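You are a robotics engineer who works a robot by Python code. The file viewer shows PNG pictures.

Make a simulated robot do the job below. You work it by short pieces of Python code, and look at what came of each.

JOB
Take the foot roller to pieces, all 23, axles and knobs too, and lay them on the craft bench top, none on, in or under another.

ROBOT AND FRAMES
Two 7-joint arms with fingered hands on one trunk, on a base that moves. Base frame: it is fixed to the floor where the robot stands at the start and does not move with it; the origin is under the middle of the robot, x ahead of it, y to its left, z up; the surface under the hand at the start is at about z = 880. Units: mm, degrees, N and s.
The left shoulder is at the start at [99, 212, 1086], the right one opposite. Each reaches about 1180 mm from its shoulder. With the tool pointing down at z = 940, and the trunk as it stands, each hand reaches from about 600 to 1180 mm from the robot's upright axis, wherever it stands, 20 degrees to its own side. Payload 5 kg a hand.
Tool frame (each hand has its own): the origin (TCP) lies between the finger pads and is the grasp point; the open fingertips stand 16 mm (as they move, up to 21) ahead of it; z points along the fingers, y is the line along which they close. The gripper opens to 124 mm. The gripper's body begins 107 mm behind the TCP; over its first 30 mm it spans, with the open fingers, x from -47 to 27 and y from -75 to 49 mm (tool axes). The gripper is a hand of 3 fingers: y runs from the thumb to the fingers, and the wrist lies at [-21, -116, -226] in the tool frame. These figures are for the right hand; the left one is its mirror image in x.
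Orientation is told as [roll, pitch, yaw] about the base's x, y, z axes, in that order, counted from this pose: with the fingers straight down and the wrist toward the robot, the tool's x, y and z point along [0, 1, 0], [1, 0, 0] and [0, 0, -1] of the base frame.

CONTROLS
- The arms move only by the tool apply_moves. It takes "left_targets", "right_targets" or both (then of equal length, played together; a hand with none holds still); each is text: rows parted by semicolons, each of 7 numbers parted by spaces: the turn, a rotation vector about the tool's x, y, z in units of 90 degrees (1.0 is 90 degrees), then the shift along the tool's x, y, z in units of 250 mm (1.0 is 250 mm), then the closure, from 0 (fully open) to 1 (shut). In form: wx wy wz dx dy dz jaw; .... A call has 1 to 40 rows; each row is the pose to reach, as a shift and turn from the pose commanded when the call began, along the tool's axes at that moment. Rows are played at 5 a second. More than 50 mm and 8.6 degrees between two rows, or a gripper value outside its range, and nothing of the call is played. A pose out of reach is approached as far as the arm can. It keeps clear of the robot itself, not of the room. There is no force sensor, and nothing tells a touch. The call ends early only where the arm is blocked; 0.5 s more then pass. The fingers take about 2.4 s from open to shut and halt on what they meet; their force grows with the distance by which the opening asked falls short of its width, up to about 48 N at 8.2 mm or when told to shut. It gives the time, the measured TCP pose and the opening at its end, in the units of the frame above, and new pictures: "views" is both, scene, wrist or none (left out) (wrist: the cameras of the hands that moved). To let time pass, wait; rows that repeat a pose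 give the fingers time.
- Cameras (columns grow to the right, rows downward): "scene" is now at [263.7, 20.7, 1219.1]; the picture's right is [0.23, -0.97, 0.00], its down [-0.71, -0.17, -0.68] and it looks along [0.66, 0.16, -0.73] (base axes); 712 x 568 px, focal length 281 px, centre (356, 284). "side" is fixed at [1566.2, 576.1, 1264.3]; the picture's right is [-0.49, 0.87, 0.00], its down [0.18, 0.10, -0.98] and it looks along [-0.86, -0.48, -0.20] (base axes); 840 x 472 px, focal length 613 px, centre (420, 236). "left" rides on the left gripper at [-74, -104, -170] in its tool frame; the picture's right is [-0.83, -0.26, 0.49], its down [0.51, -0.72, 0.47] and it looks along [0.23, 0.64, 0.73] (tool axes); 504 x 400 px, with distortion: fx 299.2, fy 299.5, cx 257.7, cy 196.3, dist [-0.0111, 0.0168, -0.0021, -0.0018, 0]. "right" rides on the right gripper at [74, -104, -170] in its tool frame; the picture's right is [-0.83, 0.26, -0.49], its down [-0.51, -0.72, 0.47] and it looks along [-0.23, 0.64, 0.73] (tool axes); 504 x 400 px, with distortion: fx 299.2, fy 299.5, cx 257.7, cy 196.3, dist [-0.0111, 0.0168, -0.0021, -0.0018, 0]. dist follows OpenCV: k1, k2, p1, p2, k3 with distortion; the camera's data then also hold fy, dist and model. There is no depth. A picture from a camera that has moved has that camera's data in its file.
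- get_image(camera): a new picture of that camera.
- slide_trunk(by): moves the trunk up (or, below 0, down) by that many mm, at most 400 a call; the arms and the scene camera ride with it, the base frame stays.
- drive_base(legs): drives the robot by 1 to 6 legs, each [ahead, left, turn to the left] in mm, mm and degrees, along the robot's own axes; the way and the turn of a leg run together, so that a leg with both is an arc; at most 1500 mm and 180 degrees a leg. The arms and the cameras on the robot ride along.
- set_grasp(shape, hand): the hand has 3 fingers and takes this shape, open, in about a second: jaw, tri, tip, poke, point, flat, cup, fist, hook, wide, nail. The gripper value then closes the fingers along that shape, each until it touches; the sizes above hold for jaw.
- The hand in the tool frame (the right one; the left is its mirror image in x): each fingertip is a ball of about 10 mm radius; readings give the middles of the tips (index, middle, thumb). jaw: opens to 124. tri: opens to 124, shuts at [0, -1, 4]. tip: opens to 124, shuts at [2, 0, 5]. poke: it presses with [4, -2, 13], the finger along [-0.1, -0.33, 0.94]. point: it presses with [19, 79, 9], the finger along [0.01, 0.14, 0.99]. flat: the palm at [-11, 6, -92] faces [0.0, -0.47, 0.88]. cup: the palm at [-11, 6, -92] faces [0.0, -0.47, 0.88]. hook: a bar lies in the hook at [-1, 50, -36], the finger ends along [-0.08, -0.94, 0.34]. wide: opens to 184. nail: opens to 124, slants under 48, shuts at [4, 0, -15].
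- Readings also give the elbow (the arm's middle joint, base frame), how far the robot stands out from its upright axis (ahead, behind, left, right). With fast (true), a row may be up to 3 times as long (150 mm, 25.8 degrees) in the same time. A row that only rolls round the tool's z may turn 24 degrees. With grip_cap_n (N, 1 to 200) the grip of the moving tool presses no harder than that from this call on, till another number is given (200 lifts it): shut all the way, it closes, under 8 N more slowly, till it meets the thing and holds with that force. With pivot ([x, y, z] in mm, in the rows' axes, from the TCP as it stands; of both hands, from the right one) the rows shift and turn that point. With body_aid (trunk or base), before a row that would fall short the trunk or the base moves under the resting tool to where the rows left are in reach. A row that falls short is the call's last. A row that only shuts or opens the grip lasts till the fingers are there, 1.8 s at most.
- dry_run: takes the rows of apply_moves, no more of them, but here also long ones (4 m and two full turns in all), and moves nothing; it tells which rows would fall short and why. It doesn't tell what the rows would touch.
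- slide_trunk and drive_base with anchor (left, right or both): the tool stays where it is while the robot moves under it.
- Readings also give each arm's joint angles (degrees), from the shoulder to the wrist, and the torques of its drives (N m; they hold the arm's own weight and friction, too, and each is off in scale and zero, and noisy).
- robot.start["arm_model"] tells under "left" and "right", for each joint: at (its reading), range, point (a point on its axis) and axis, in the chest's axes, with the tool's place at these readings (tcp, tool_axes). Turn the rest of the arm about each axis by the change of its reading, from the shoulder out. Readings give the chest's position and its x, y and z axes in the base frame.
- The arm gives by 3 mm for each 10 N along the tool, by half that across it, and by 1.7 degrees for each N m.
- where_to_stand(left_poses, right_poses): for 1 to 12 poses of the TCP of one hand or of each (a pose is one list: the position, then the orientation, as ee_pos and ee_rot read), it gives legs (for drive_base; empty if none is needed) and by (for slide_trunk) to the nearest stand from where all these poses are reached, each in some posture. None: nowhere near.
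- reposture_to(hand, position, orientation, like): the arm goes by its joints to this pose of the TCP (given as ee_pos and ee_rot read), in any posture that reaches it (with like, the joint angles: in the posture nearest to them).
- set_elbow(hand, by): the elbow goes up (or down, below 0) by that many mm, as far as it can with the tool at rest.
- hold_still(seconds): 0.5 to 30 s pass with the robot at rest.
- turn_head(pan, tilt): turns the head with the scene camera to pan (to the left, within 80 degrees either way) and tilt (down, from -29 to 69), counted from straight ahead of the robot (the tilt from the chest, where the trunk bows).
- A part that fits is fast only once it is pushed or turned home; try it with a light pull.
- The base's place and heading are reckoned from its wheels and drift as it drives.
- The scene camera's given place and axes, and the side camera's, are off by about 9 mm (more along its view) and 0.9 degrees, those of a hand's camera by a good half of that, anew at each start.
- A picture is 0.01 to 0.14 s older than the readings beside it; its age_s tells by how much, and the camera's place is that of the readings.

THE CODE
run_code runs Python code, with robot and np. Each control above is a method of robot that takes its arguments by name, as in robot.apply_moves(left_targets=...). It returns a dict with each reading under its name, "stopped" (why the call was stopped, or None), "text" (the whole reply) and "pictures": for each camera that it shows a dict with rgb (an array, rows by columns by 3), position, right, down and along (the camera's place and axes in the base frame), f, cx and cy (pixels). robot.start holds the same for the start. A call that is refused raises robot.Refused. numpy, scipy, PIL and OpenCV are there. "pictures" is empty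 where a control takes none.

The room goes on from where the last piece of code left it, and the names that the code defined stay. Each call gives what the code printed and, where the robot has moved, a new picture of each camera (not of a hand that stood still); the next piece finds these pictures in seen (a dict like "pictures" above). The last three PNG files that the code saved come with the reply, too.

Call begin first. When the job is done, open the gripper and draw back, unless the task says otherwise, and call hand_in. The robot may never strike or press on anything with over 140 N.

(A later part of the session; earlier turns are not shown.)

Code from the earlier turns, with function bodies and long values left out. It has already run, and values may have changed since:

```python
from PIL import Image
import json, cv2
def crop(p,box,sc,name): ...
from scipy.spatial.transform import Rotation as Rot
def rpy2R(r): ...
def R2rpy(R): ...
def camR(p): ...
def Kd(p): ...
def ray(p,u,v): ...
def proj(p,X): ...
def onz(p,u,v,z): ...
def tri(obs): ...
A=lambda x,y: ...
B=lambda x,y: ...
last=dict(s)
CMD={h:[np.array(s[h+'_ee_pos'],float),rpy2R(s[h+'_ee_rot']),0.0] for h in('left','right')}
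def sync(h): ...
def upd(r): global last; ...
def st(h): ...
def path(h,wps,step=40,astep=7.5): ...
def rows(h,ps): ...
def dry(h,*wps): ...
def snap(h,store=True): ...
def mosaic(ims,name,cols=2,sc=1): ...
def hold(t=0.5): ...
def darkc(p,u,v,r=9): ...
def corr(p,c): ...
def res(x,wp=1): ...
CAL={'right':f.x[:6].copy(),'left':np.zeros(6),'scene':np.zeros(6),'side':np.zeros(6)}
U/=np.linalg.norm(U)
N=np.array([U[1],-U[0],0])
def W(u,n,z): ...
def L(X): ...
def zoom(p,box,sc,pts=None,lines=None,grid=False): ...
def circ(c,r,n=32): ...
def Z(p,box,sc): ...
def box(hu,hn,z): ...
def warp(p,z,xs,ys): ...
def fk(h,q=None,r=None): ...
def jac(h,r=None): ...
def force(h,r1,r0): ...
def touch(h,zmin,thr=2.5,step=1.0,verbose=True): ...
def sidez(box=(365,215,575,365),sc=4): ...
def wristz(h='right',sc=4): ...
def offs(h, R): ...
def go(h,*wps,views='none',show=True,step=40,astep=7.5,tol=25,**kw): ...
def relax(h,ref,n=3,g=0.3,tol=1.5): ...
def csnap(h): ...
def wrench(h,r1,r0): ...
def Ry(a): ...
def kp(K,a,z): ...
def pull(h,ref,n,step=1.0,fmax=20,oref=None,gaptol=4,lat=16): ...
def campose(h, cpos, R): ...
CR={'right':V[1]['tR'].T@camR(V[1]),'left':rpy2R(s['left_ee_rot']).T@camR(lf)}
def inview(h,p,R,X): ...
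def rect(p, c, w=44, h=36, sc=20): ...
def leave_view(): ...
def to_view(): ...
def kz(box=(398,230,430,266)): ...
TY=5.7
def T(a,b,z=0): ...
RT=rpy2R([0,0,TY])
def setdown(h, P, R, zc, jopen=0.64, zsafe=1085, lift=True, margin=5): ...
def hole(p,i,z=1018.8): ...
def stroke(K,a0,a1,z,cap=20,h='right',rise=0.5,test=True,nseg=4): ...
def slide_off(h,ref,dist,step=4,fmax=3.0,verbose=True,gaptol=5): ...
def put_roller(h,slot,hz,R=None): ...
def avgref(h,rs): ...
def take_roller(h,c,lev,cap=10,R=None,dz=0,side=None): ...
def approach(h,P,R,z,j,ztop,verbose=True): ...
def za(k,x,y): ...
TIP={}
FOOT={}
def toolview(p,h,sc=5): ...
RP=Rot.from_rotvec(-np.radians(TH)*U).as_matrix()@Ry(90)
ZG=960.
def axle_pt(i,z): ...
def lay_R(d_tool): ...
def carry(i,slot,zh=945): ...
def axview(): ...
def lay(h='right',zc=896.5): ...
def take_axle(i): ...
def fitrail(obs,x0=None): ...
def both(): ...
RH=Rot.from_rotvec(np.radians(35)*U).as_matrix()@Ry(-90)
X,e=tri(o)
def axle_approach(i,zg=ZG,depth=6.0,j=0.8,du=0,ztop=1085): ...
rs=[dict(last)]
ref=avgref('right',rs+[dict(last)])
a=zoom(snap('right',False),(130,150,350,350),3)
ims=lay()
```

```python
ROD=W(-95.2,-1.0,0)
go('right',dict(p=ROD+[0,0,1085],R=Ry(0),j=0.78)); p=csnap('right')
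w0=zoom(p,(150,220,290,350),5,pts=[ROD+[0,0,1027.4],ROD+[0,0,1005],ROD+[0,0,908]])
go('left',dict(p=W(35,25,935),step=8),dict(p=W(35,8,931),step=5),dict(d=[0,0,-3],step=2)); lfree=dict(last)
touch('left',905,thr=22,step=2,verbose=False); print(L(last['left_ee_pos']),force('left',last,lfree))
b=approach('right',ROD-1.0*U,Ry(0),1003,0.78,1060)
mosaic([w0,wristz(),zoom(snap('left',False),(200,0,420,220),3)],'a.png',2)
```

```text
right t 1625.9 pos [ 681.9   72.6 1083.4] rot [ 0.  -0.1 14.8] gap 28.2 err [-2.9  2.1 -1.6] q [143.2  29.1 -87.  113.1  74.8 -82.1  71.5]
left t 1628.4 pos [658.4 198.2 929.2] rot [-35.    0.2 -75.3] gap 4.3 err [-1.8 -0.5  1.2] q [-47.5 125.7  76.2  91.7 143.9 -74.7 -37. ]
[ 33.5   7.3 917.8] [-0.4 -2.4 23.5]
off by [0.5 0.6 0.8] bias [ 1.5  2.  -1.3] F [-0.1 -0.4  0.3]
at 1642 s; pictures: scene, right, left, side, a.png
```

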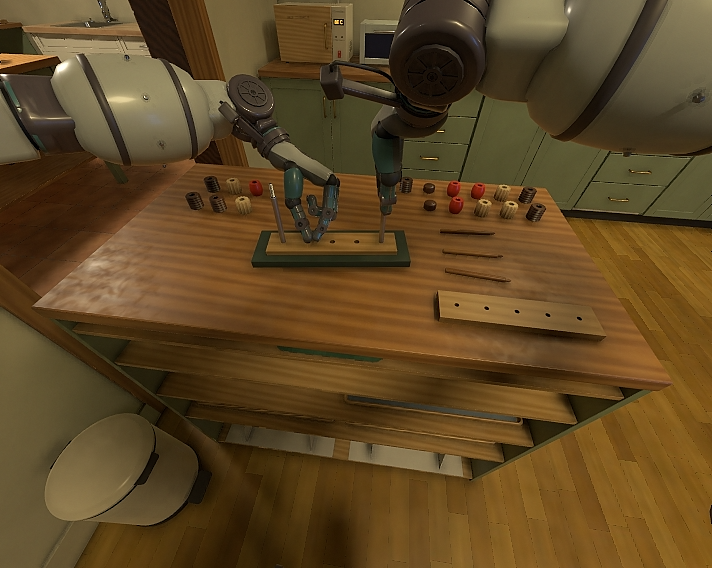

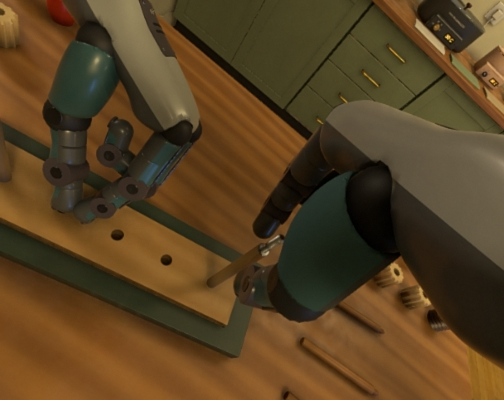

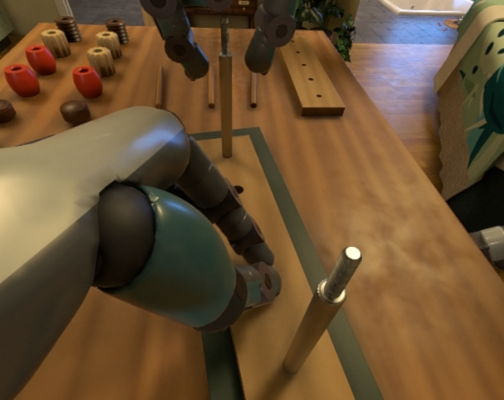

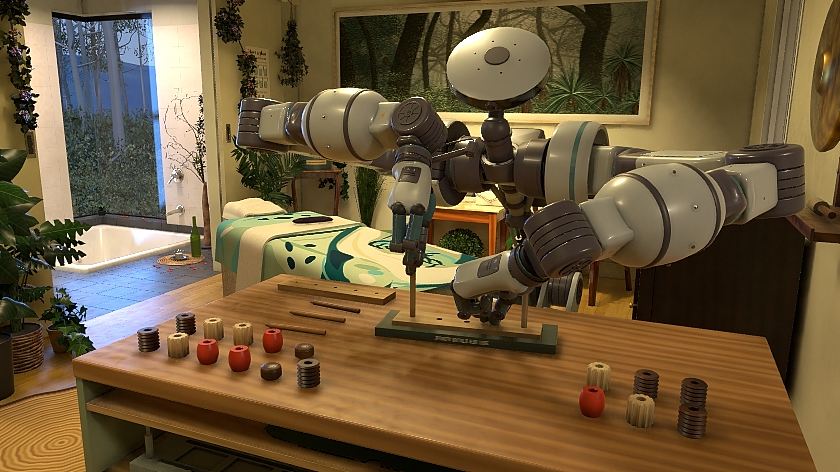

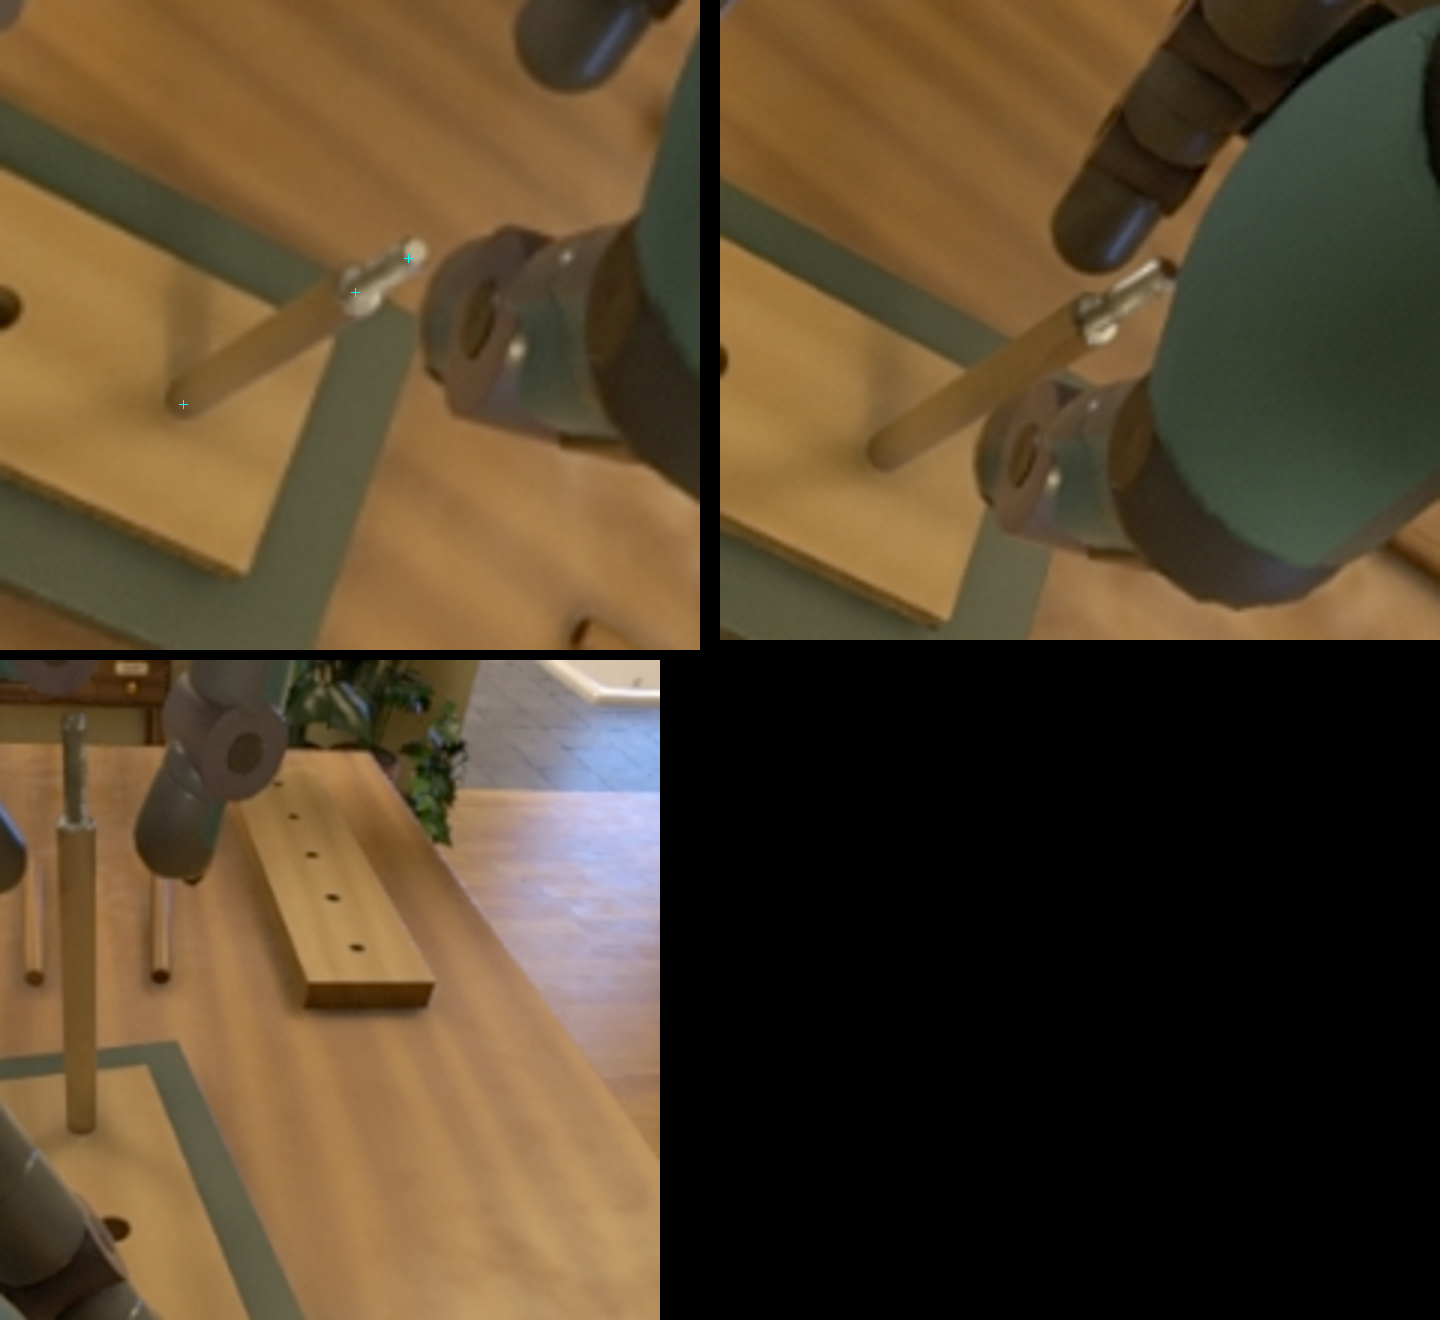

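```python
def lz(): return zoom(snap('left',False),(180,0,300,180),5)
rs=[dict(last)]; l0=lz()
go('right',dict(j=1.0),dict(n=7),grip_cap_n=25); print(last['right_fingertips'],force('right',last,rs[0]),last['left_fingertips']); ref=avgref('right',rs+[dict(last)])
l1=lz(); p0=CMD['right'][0].copy()
pull('right',ref,7,step=1,fmax=9,oref=lfree,gaptol=3,lat=8)
l2=lz(); s2=sidez()
mosaic([l0,l1,l2],'a.png',3); mosaic([s2],'b.png',1)
```

```text
right t 1645.6 pos [ 681.2   74.9 1002.6] rot [ 0.1  0.2 15.1] gap 0.0 err [-5.4  3.4  0.9] q [137.9  29.4 -90.6 115.8  67.8 -79.1  74.7]
[[6.0, -1.2, 3.1], [-13.9, -4.9, -63.1], [-3.3, -10.2, 3.1]] [-9.1 10.9 -0. ] [[-3.5, 5.6, 3.1], [13.0, -3.9, -63.0], [-1.8, -11.8, 2.7]]
1002.7 [682.0, 74.4, 1002.2] [-4.2  6.9 -3.1] 0.0 | 918.6 [ 1.7 -3.9 23.9]
at 1646 s; pictures: scene, right, side, a.png, b.png
```

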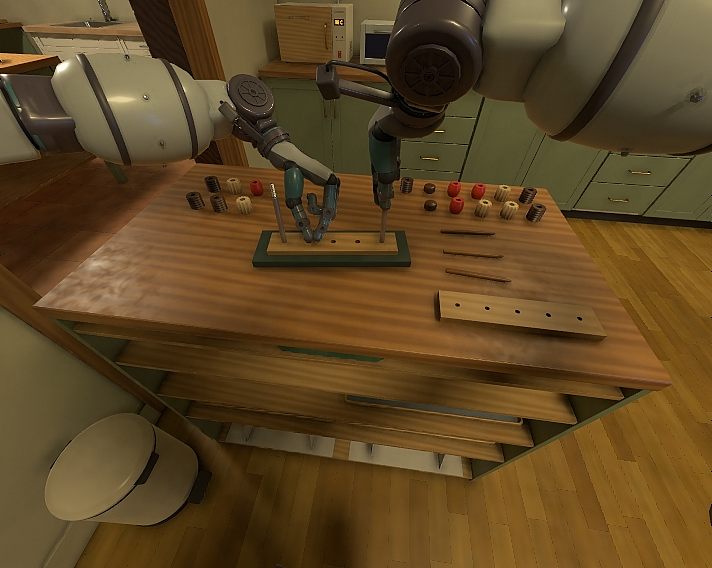

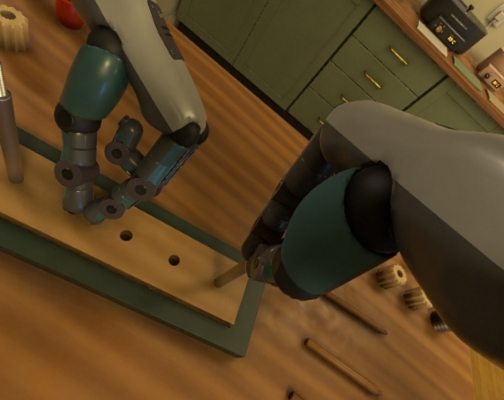

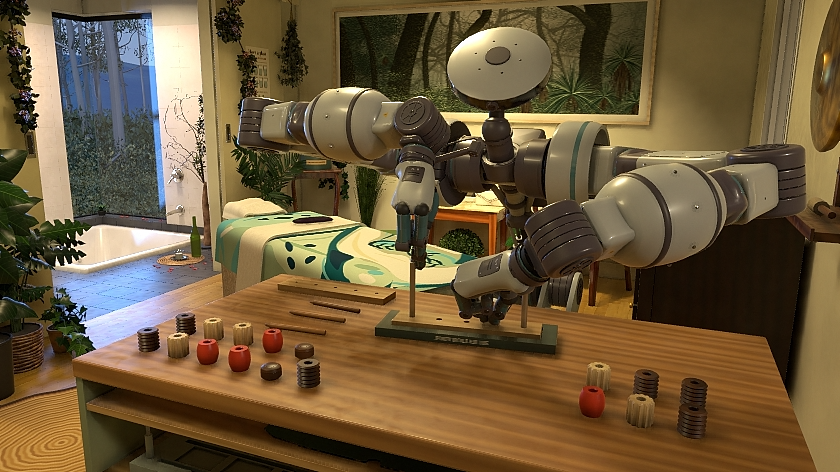

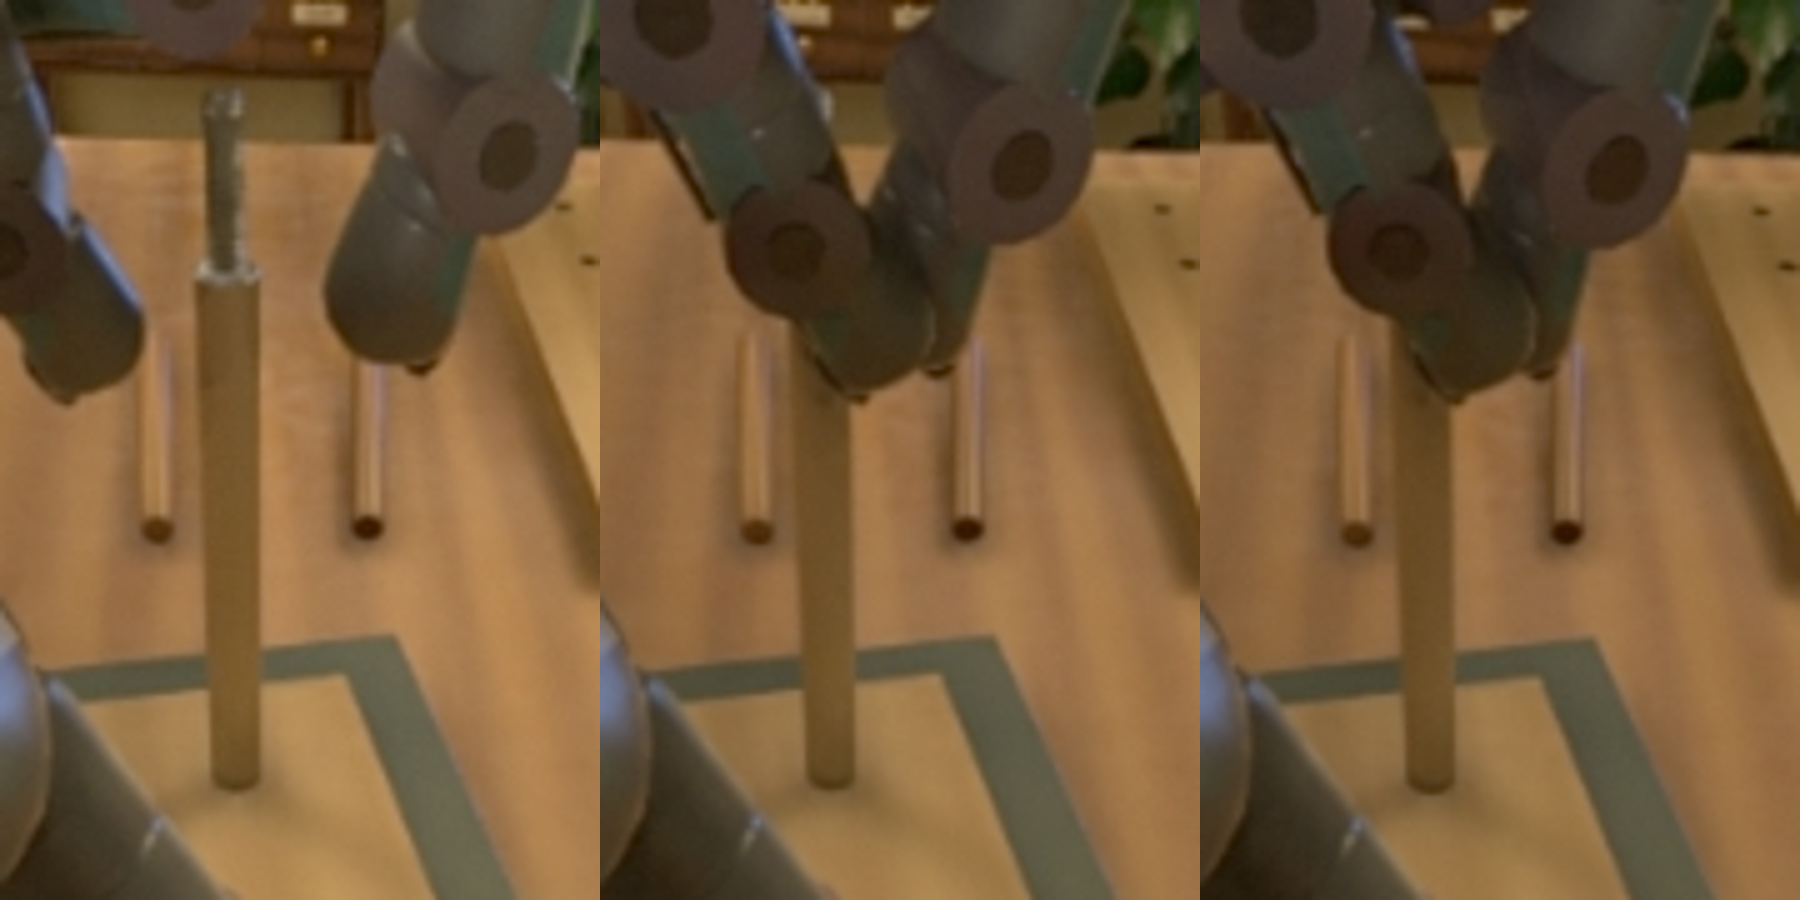

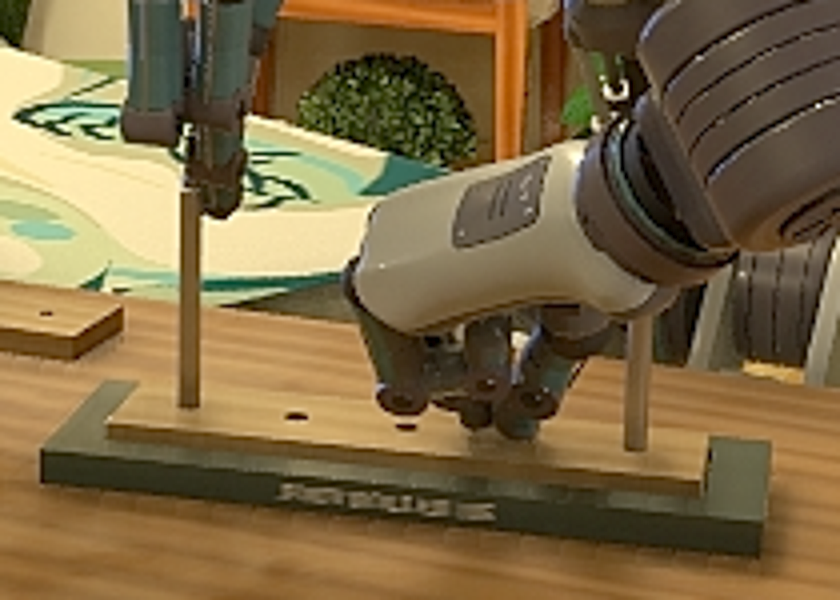

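```python
go('right',dict(j=0.78),dict(n=2)); go('right',dict(d=[0,0,80],step=12),dict(p=T(250,200,1090),R=RT))
go('left',dict(d=[0,0,22],step=3),dict(d=45*N+[0,0,15],step=10),dict(p=W(20,120,1040),step=20))
TX=W(0,47.5,892)
CRL=rpy2R(last['left_ee_rot']).T@camR(snap('left',False)); CR['left']=CRL
for lean,yw,P in ((55,-90,W(-70,110,935)),(50,-110,W(-60,95,930)),(60,-100,W(-70,95,935)),(45,-120,W(-70,90,925))):
    R=Rot.from_rotvec(np.radians(lean)*(Ry(yw)[:,1]*-1)).as_matrix()@Ry(yw)
    uv,cp=inview('left',P,R,TX); print(lean,yw,uv,L(cp),'wrist',P+R@[21,-116,-226],np.linalg.norm(cp-TX))
    dry('left',dict(p=P+[0,0,80],R=R),dict(p=P))
```

```text
right t 1648.1 pos [ 685.1   70.1 1004.2] rot [-0.1  0.1 14.8] gap 30.8 err [-1.5 -1.4  1.5] q [137.9  29.7 -90.6 115.5  67.8 -79.2  74.4]
right t 1651.4 pos [ 740.3 -139.  1091.8] rot [0.1 0.  5.6] gap 28.0 err [-2.5 -1.   1.8] q [142.8  48.9 -87.8 112.3  75.8 -80.7  59.3]
left t 1655.7 pos [ 770.3  212.9 1042.4] rot [-34.9   0.  -75.3] gap 3.9 err [-2.   0.1  2.4] q [-41.7 138.   78.3  66.3 149.2 -90.4 -38.8]
55 -90 [326.7 369.8] [  34.   206.8 1093.1] wrist [ 946.6  285.8 1047.4] 258.8192806075338
left hand would fall short: row 1, 2 (row 1: joint 2 at its end (1 is at the shoulder); short by 22.0 mm and 4.0 degrees; another posture of the arm reaches the last pose; with body_aid the robot looks for a place from which the rows are in reach)
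left fingertips at the last pose, as now bent (base frame): [[783.0, 111.0, 936.0], [836.0, 142.0, 959.0], [779.0, 136.0, 934.0]]
50 -110 [324.3 322.6] [   9.5  208.2 1096. ] wrist [ 964.9  227.7 1059.2] 259.86333179008716
left hand would fall short: row 1, 2 (row 1: joint 2 at its end (1 is at the shoulder); short by 44.0 mm and 12.0 degrees; another posture of the arm reaches the last pose; with body_aid the robot looks for a place from which the rows are in reach)
left fingertips at the last pose, as now bent (base frame): [[761.0, 118.0, 931.0], [820.0, 130.0, 958.0], [766.0, 143.0, 929.0]]
60 -100 [310.4 360.3] [  13.3  221.6 1084.1] wrist [ 966.9  252.3 1029.8] 259.5907194214566
left hand would fall short: row 2, 3 (row 2: joint 2 at its end (1 is at the shoulder); short by 45.0 mm and 13.0 degrees; another posture of the arm reaches the last pose; with body_aid the robot looks for a place from which the rows are in reach)
left fingertips at the last pose, as now bent (base frame): [[766.0, 108.0, 937.0], [826.0, 130.0, 954.0], [766.0, 133.0, 935.0]]
45 -120 [340.5 313.9] [ -13.9  200.8 1097.5] wrist [ 965.3  184.3 1070. ] 256.77594196103735
left hand would fall short: row 1, 2, 3 (row 1: joint 2 at its end (1 is at the shoulder); short by 6.0 mm and 2.0 degrees; another posture of the arm reaches the last pose; with body_aid the robot looks for a place from which the rows are in reach)
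left fingertips at the last pose, as now bent (base frame): [[757.0, 109.0, 925.0], [815.0, 111.0, 958.0], [767.0, 132.0, 924.0]]
at 1656 s; pictures: scene, right, left, side
```

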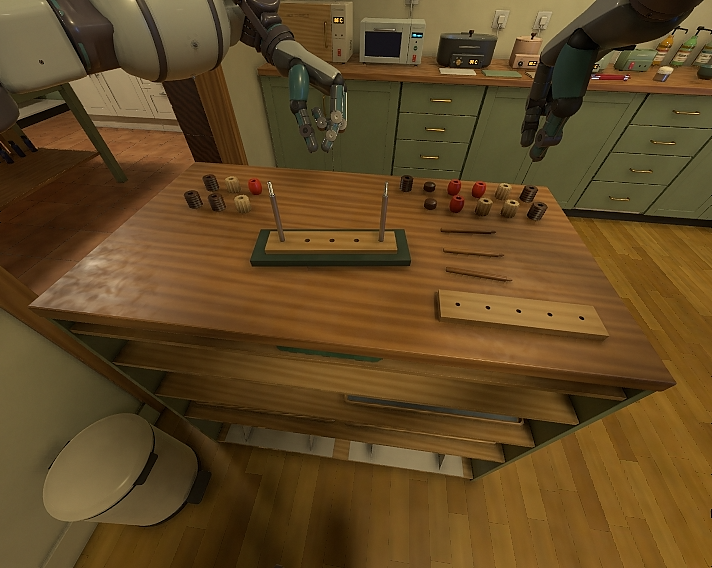

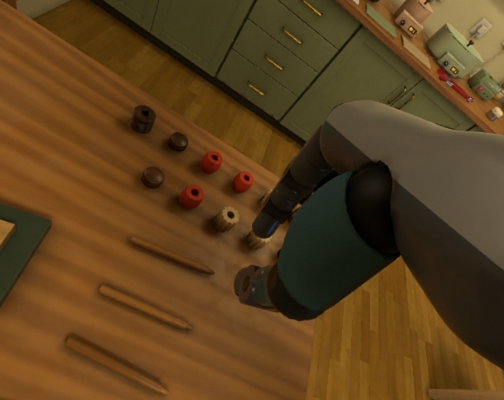

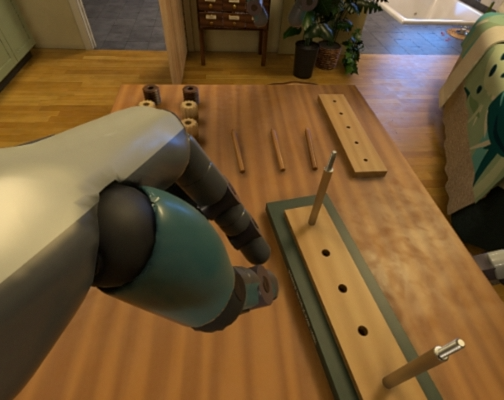

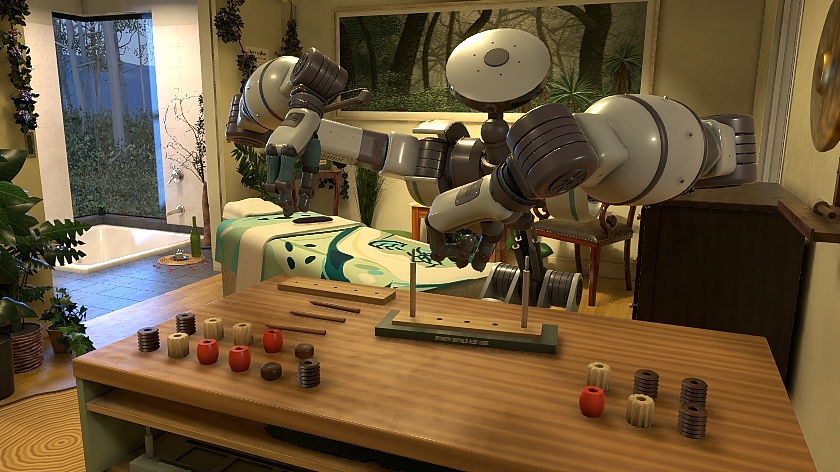

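```python
best=None
for lean,yw,P in ((52,-80,W(-50,120,920)),(50,-85,W(-40,110,920)),(46,-85,W(-40,120,920)),(45,-80,W(-40,130,920)),(40,-85,W(-40,130,920))):
    R=Rot.from_rotvec(np.radians(lean)*(Ry(yw)[:,1]*-1)).as_matrix()@Ry(yw)
    uv,cp=inview('left',P,R,TX)
    r=robot.dry_run(left_targets=rows('left',path('left',[dict(p=P+[0,0,50],R=R),dict(p=P)],30,8)))
    ok='every row' in r['text']; print(lean,yw,uv,L(cp),ok)
    if ok and best is None: best=(P,R)
P,R=best
go('left',dict(p=P+[0,0,50],R=R),step=20,astep=4); print(fk('left')[2][3:])
go('left',dict(p=P),step=10)
ps=[csnap('left') for i in range(3)]
def face(p,n=47.5,sc=10):
    a,b=np.meshgrid(np.arange(-70,70,1/sc),np.arange(905,878,-1/sc))
    X=W(0,n,0)+a.reshape(-1,1)*U+b.reshape(-1,1)*np.array([0,0,1.]); uv=proj(p,X).astype(np.float32).reshape(*a.shape,2)
    return cv2.remap(p['rgb'],uv[...,0],uv[...,1],cv2.INTER_CUBIC).astype(float)
f1=np.mean([face(p) for p in ps],0); f2=np.mean([face(corr(snap('side',False),CAL['side'])) for i in range(4)],0)
nm=lambda f:np.clip((f-f.min())/(np.percentile(f[40:200],99.5)-f.min())*255,0,255).astype(np.uint8)
mosaic([nm(f1),nm(f2)],'a.png',1)
```

```text
52 -80 [337.5 348.7] [  67.8  189.  1083. ] True
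50 -85 [326.3 325.1] [  70.8  183.3 1086. ] True
46 -85 [342.6 321.3] [  69.8  181.5 1091.3] True
45 -80 [354.7 329.4] [  74.2  178.8 1092.5] True
40 -85 [362.1 315.1] [  68.2  173.3 1097.8] True
left t 1657.2 pos [788.8 146.4 970.4] rot [-51.9   0.  -65.3] gap 3.9 err [-1.4  1.3  0.4] q [-51.6 142.5  80.8  61.7 156.5 -85.8 -28.7]
[[ 495.1  474.8 1129.5]
 [ 638.6  450.7 1120.8]
 [ 912.4  330.4 1094.8]
 [ 894.8  285.9 1067.7]]
left t 1658.7 pos [790.6 146.1 922.7] rot [-51.9   0.  -65.3] gap 3.9 err [0.4 1.  2.7] q [-54.8 143.3  80.1  60.2 156.  -84.6 -32. ]
at 1659 s; pictures: scene, left, side, a.png
```

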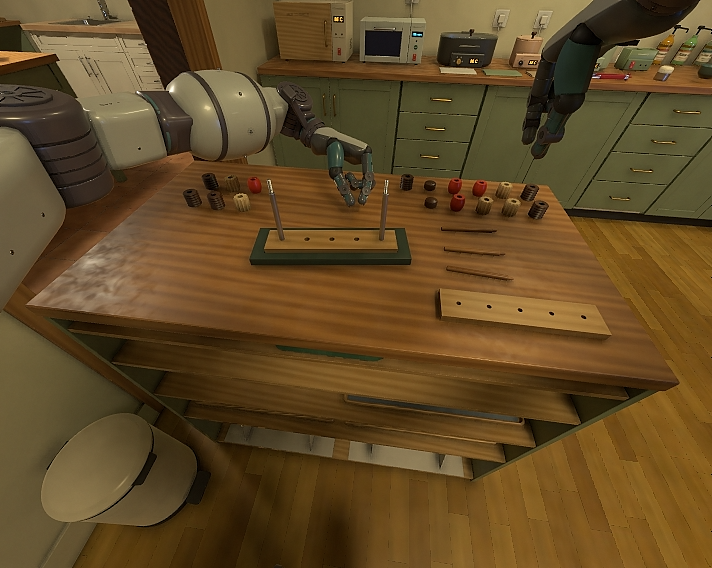

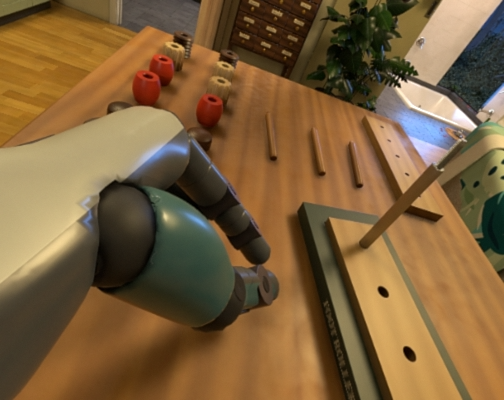

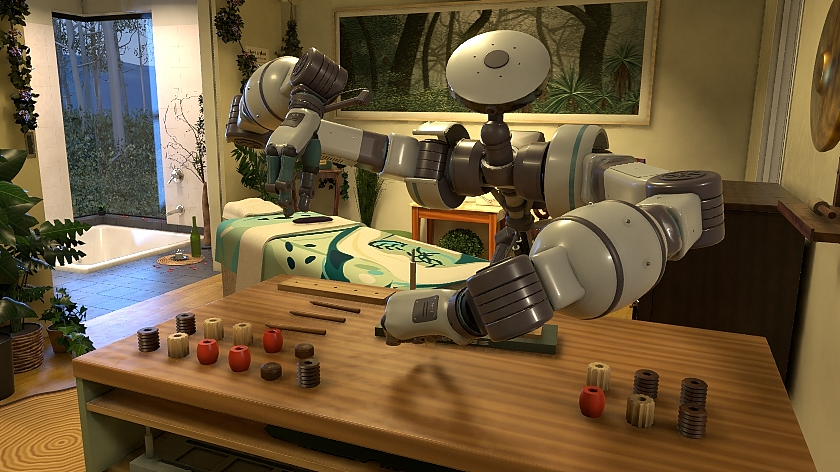

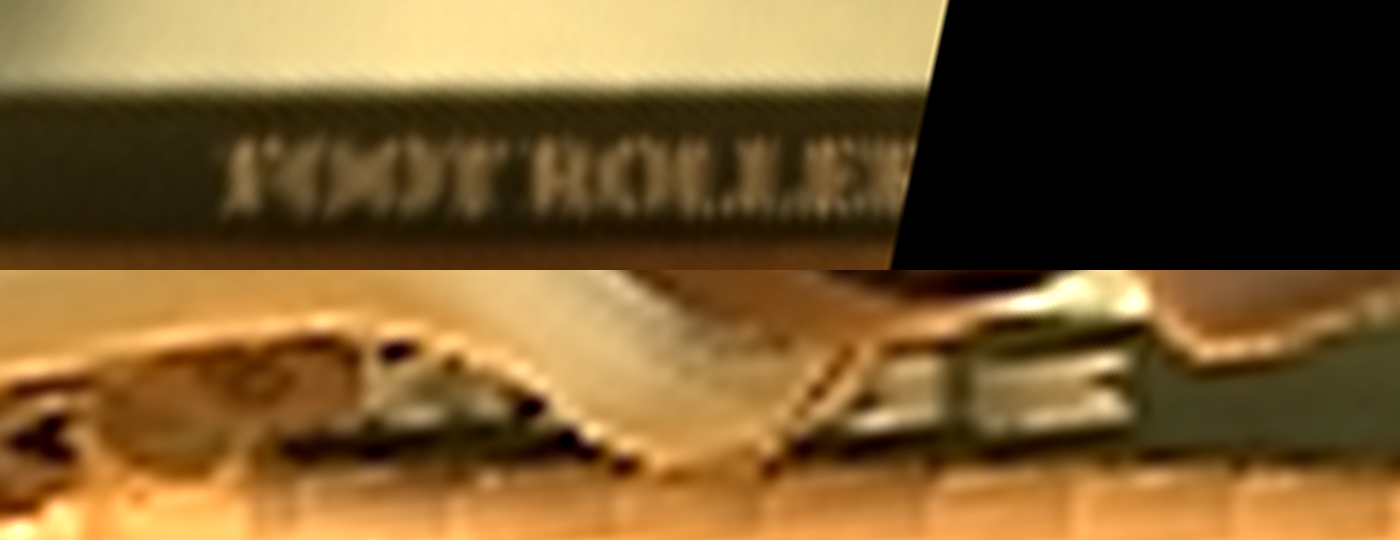

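```python
import inspect
st('left'); st('right')
print(RP, RH, RT, TY, FOOT, TIP)
```

```text
left t 1658.7 pos [790.6 146.1 922.7] rot [-51.9   0.  -65.3] gap 3.9 err [0.4 1.  2.7] q [-54.8 143.3  80.1  60.2 156.  -84.6 -32. ]
right t 1658.7 pos [ 741.7 -137.9 1089.8] rot [-0.1 -0.1  5.6] gap 28.0 err [-1.   0.1 -0.2] q [143.8  48.7 -87.3 112.   76.4 -81.5  59. ]
[[-0.4 -0.3  0.9]
 [-0.1  1.   0.2]
 [-0.9 -0.  -0.4]] [[ 0.8  0.3 -0.6]
 [ 0.2 -1.  -0.1]
 [-0.6 -0.  -0.8]] [[-0.1  1.   0. ]
 [ 1.   0.1  0. ]
 [ 0.   0.  -1. ]] 5.7 {0: array([636.3, 255.2, 908.4]), 1: array([648. , 208.9, 908. ]), 2: array([660. , 162.6, 907.7]), 3: array([672.2, 116.8, 907.3]), 4: array([684.5,  70.4, 907.8])} {1: array([ 634.3,  219.1, 1013.2]), 2: array([ 661.6,  163.5, 1015.6]), 3: array([ 685.4,  121.2, 1015.1]), 4: array([ 684.9,   70.5, 1027.4])}
at 1659 s; pictures: none, as the robot has not moved
```

```python
print(L(last['left_ee_pos']))
go('left',dict(d=35*U+[0,0,3],step=10))
p=csnap('left')
f=face(p)
im=np.clip((f-f.min())/(np.percentile(f,99.5)-f.min()),0,1)*255
Image.fromarray(im.astype(np.uint8)[:,::-1]).save('face.png')
Image.fromarray(zoom(p,(0,0,504,400),3)).save('l.png')
Image.fromarray(sidez()).save('s.png')
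```

```text
[-49.2 120.6 922.7]
left t 1660.0 pos [778.7 180.3 923. ] rot [-51.8  -0.2 -65.5] gap 3.9 err [-2.6  1.3  0. ] q [-54.6 140.2  79.9  61.6 155.8 -86.  -32.9]
at 1660 s; pictures: scene, left, side, face.png, l.png, s.png
```

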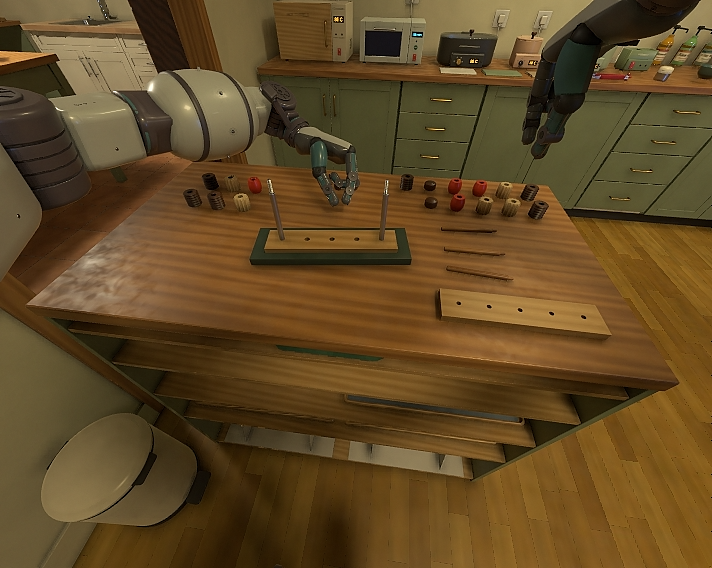

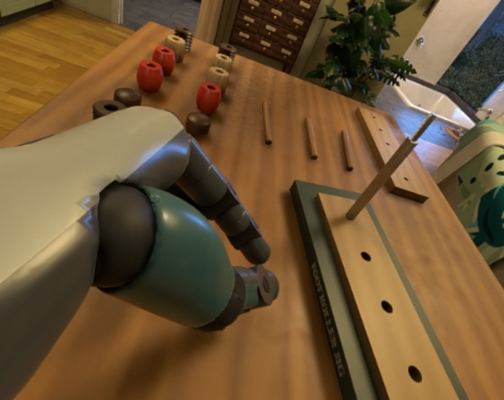

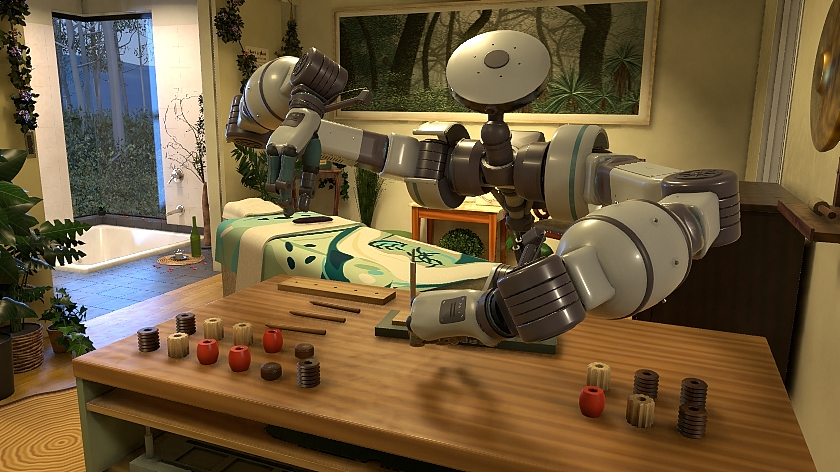

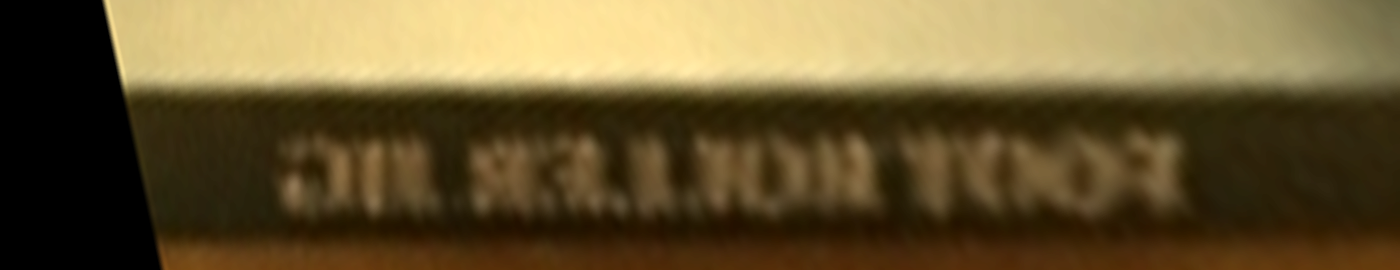

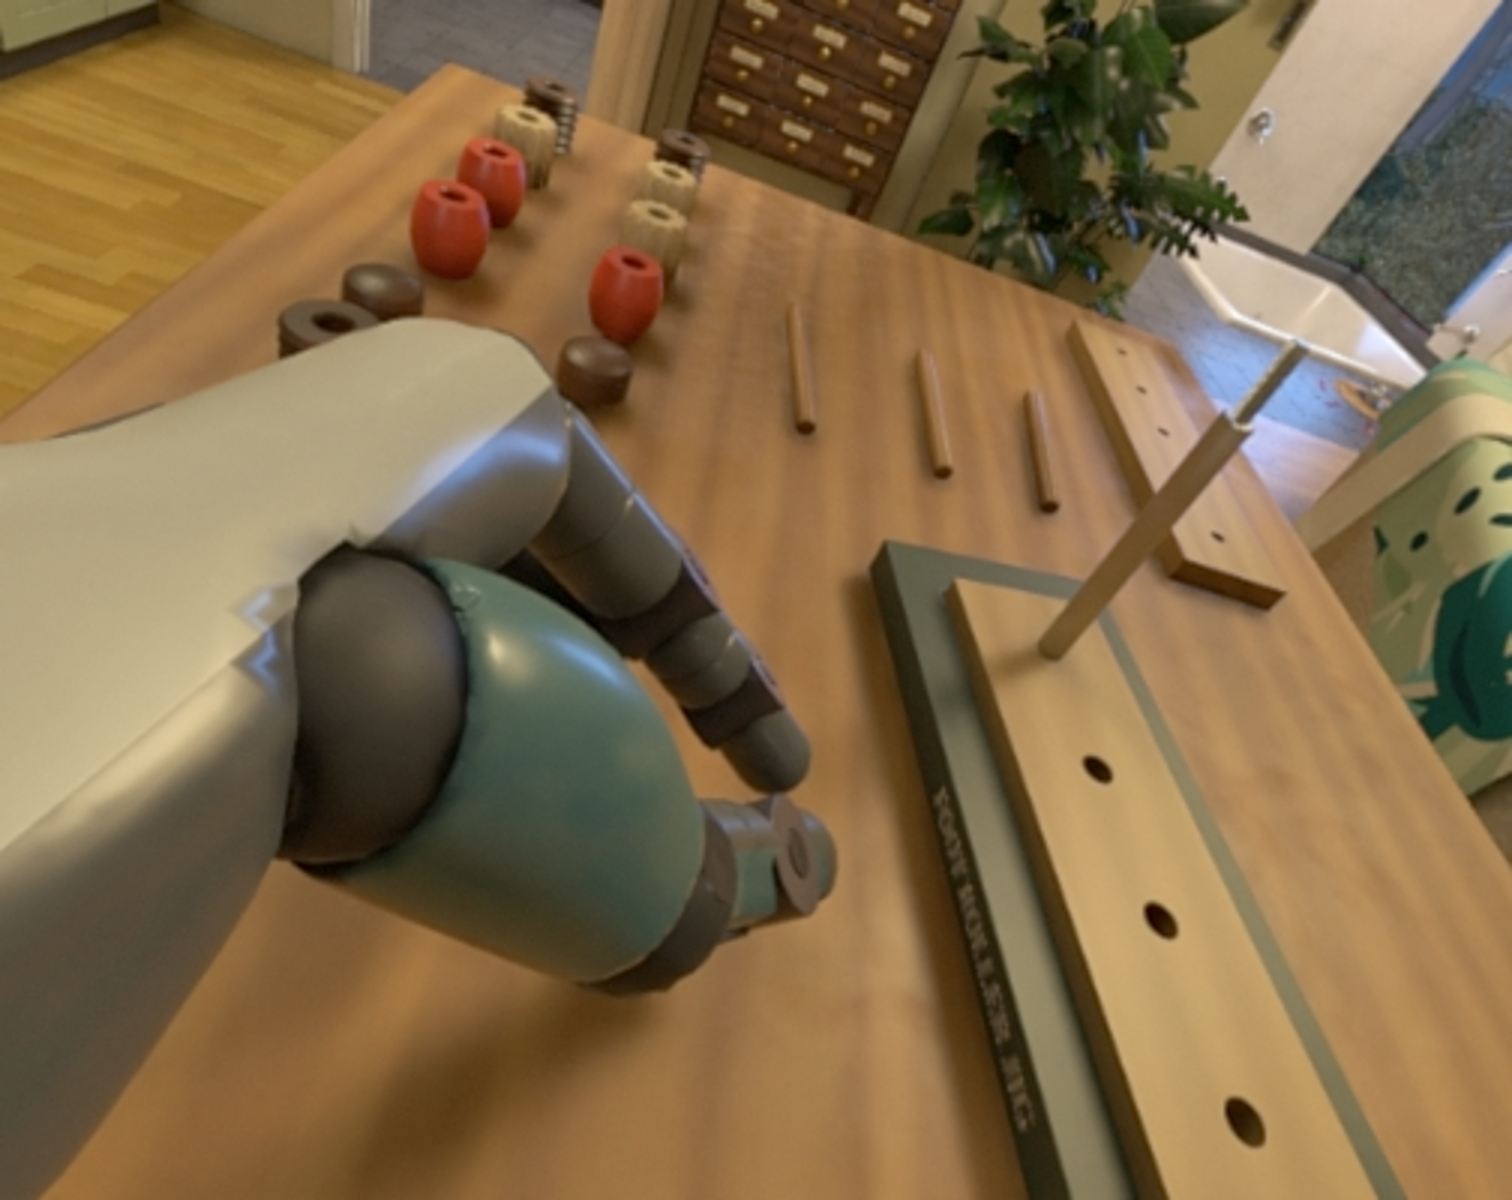

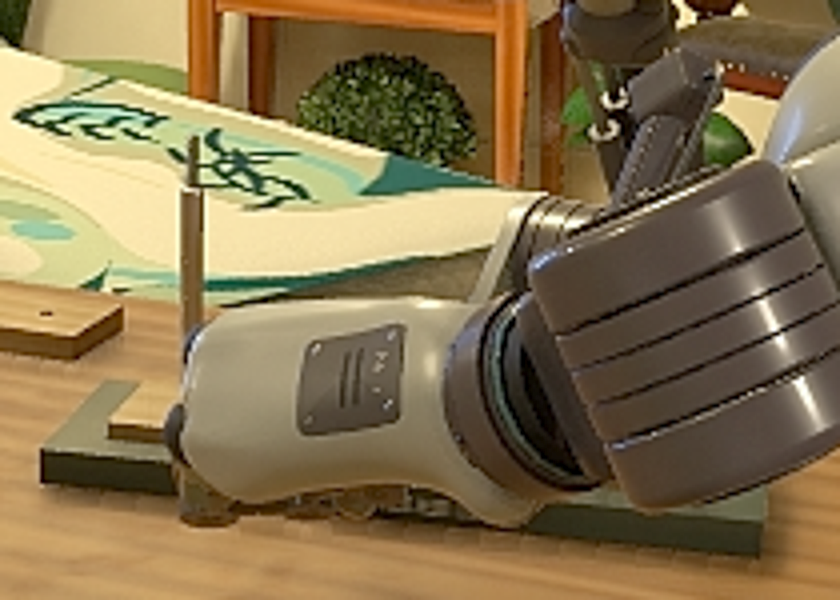

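```python
go('left',dict(d=[0,0,60],step=15),dict(d=[0,0,70],step=25))
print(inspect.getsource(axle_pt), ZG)
dry('left',dict(p=W(-10,60,1060),R=RH),dict(p=W(-10,12,1000)),dict(p=W(-10,12,925)))
```

```text
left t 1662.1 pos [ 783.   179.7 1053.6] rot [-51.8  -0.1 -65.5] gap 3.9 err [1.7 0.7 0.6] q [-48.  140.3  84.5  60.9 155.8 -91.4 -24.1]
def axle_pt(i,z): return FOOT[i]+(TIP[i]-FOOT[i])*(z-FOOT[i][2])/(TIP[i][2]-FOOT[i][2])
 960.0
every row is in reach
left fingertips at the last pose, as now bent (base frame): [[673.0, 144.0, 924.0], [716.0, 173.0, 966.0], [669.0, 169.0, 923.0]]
at 1662 s; pictures: scene, left, side
```

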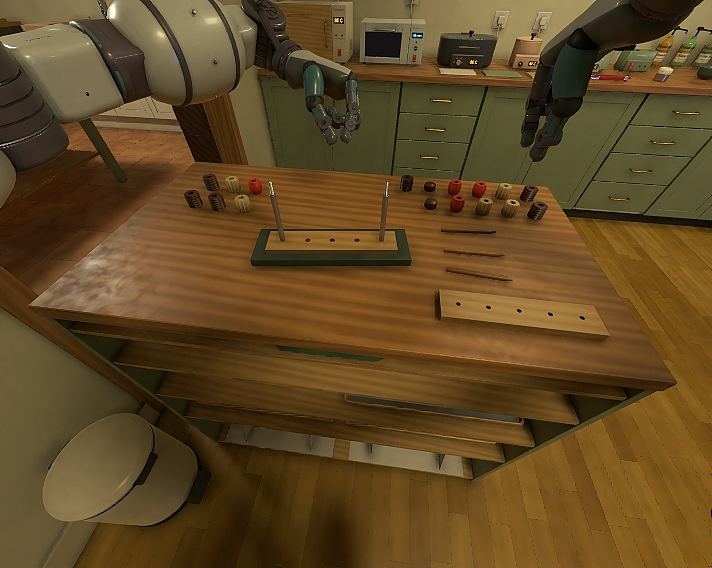

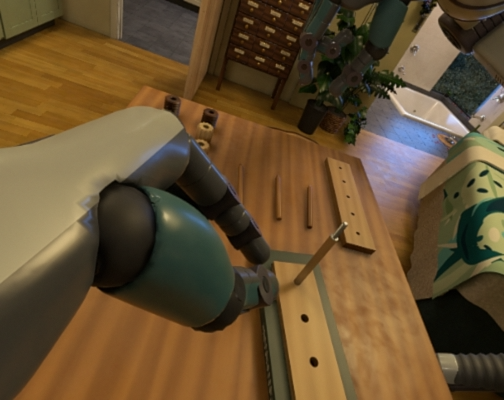

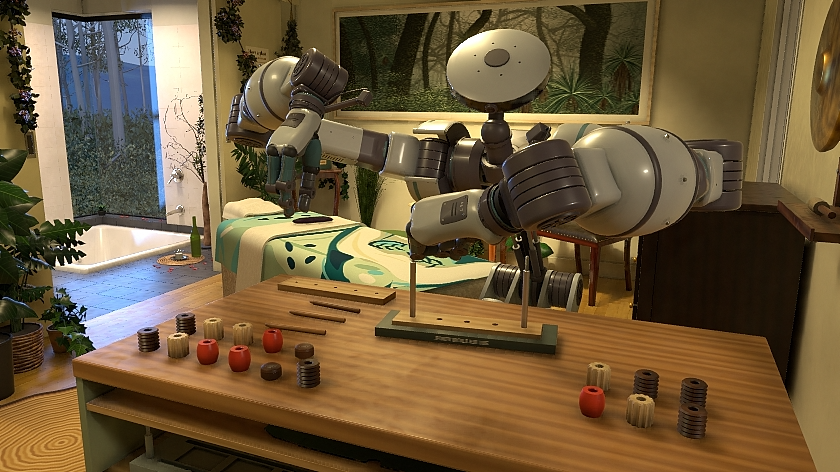

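```python
go('left',dict(d=[0,0,25]),dict(p=W(-10,60,1075),R=RH,astep=6))
go('left',dict(p=W(-10,25,1010),step=20),dict(p=W(-10,12,945),step=15))
print(fk('left')[2])
G=axle_pt(4,975)-RP@[1.2,0,6]
dry('right',dict(p=[*(G-45*N)[:2],1090],R=RP,j=0.8),dict(p=G-45*N+[0,0,40]),dict(p=G))
```

```text
left t 1663.7 pos [ 721.8  168.3 1077.3] rot [-35.    0.2 -75.2] gap 3.9 err [-0.2 -0.2  2.3] q [-41.2 134.8  84.2  78.1 146.8 -86.2 -29.1]
left t 1665.9 pos [675.5 156.1 947.9] rot [-35.2   0.3 -75.1] gap 3.9 err [-0.1 -0.1  2.9] q [-46.8 129.5  79.7  90.5 143.7 -74.7 -32.3]
[[  94.7  128.9 1107.8]
 [  94.7  212.7 1107.8]
 [ 185.1  323.5 1120.7]
 [ 423.9  559.4 1148.1]
 [ 555.7  497.5 1141.3]
 [ 787.3  307.6 1120.2]
 [ 771.4  269.2 1084.2]]
every row is in reach
right fingertips at the last pose, as now bent (base frame): [[675.0, 93.0, 976.0], [633.0, 51.0, 1013.0], [687.0, 46.0, 979.0]]
at 1666 s; pictures: scene, left, side
```

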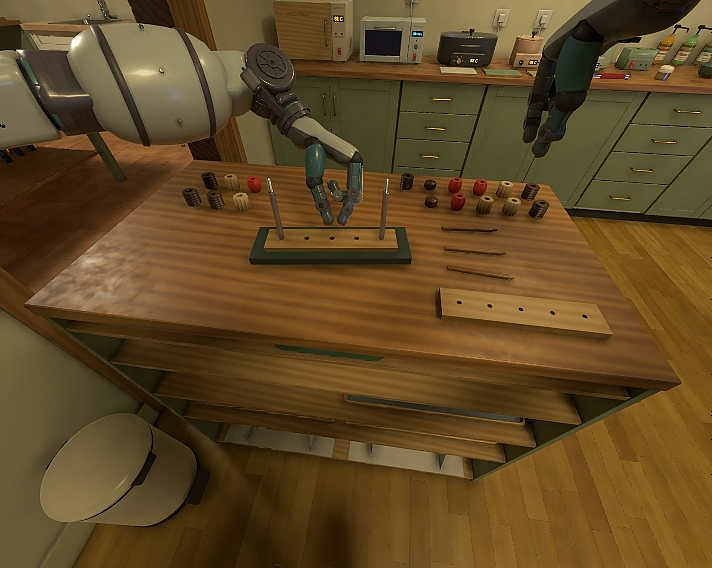

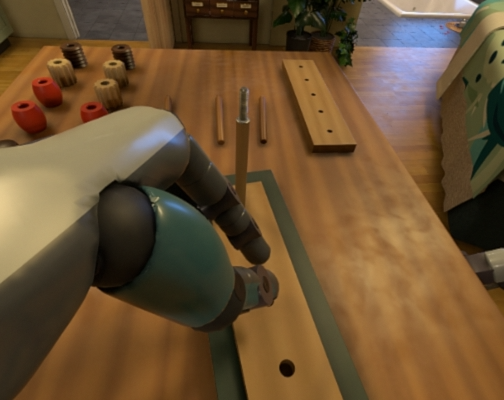

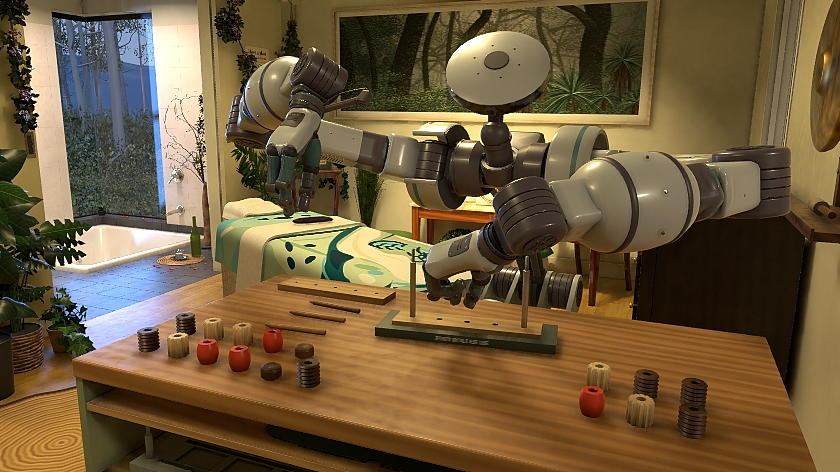

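```python
go('left',dict(p=W(-8,12,932),step=5),dict(d=[0,0,-3],step=1.5),dict(d=[0,0,-2],step=1))
refL=dict(last)
ok=touch('left',915,thr=2.0,step=1.0)
zL=CMD['left'][0][2]
axle_approach(4,zg=975)
mosaic([wristz('right',4),zoom(snap('left',False),(150,60,330,300),3),sidez()],'m.png',2)
```

```text
left t 1667.7 pos [674.7 158.9 929.6] rot [-35.2   0.3 -75.1] gap 3.9 err [-0.4  0.8  2.6] q [-49.6 129.2  81.5  90.6 141.9 -74.4 -32.6]
  z 926.0 [673.7, 158.8, 927.4] [0.9 1.4 0.3] 3.9
  z 925.0 [674.3, 159.0, 925.1] [ 0.5  0.2 -0.2] 3.9
  z 924.0 [676.1, 159.7, 926.1] [1.  1.  0.2] 3.9
  z 923.0 [674.5, 158.9, 924.9] [1.  1.3 0. ] 3.9
  z 922.0 [674.4, 159.1, 924.2] [0.8 1.3 0.6] 3.9
  z 921.0 [674.9, 159.0, 923.1] [1.4 1.1 2.9] 3.7
forearm z [1165.9 1154.8 1125.  1108.6]
off [-1.6  0.2 -0.1] bias [ 1.6  0.6 -1. ]
at 1682 s; pictures: scene, right, left, side, m.png
```

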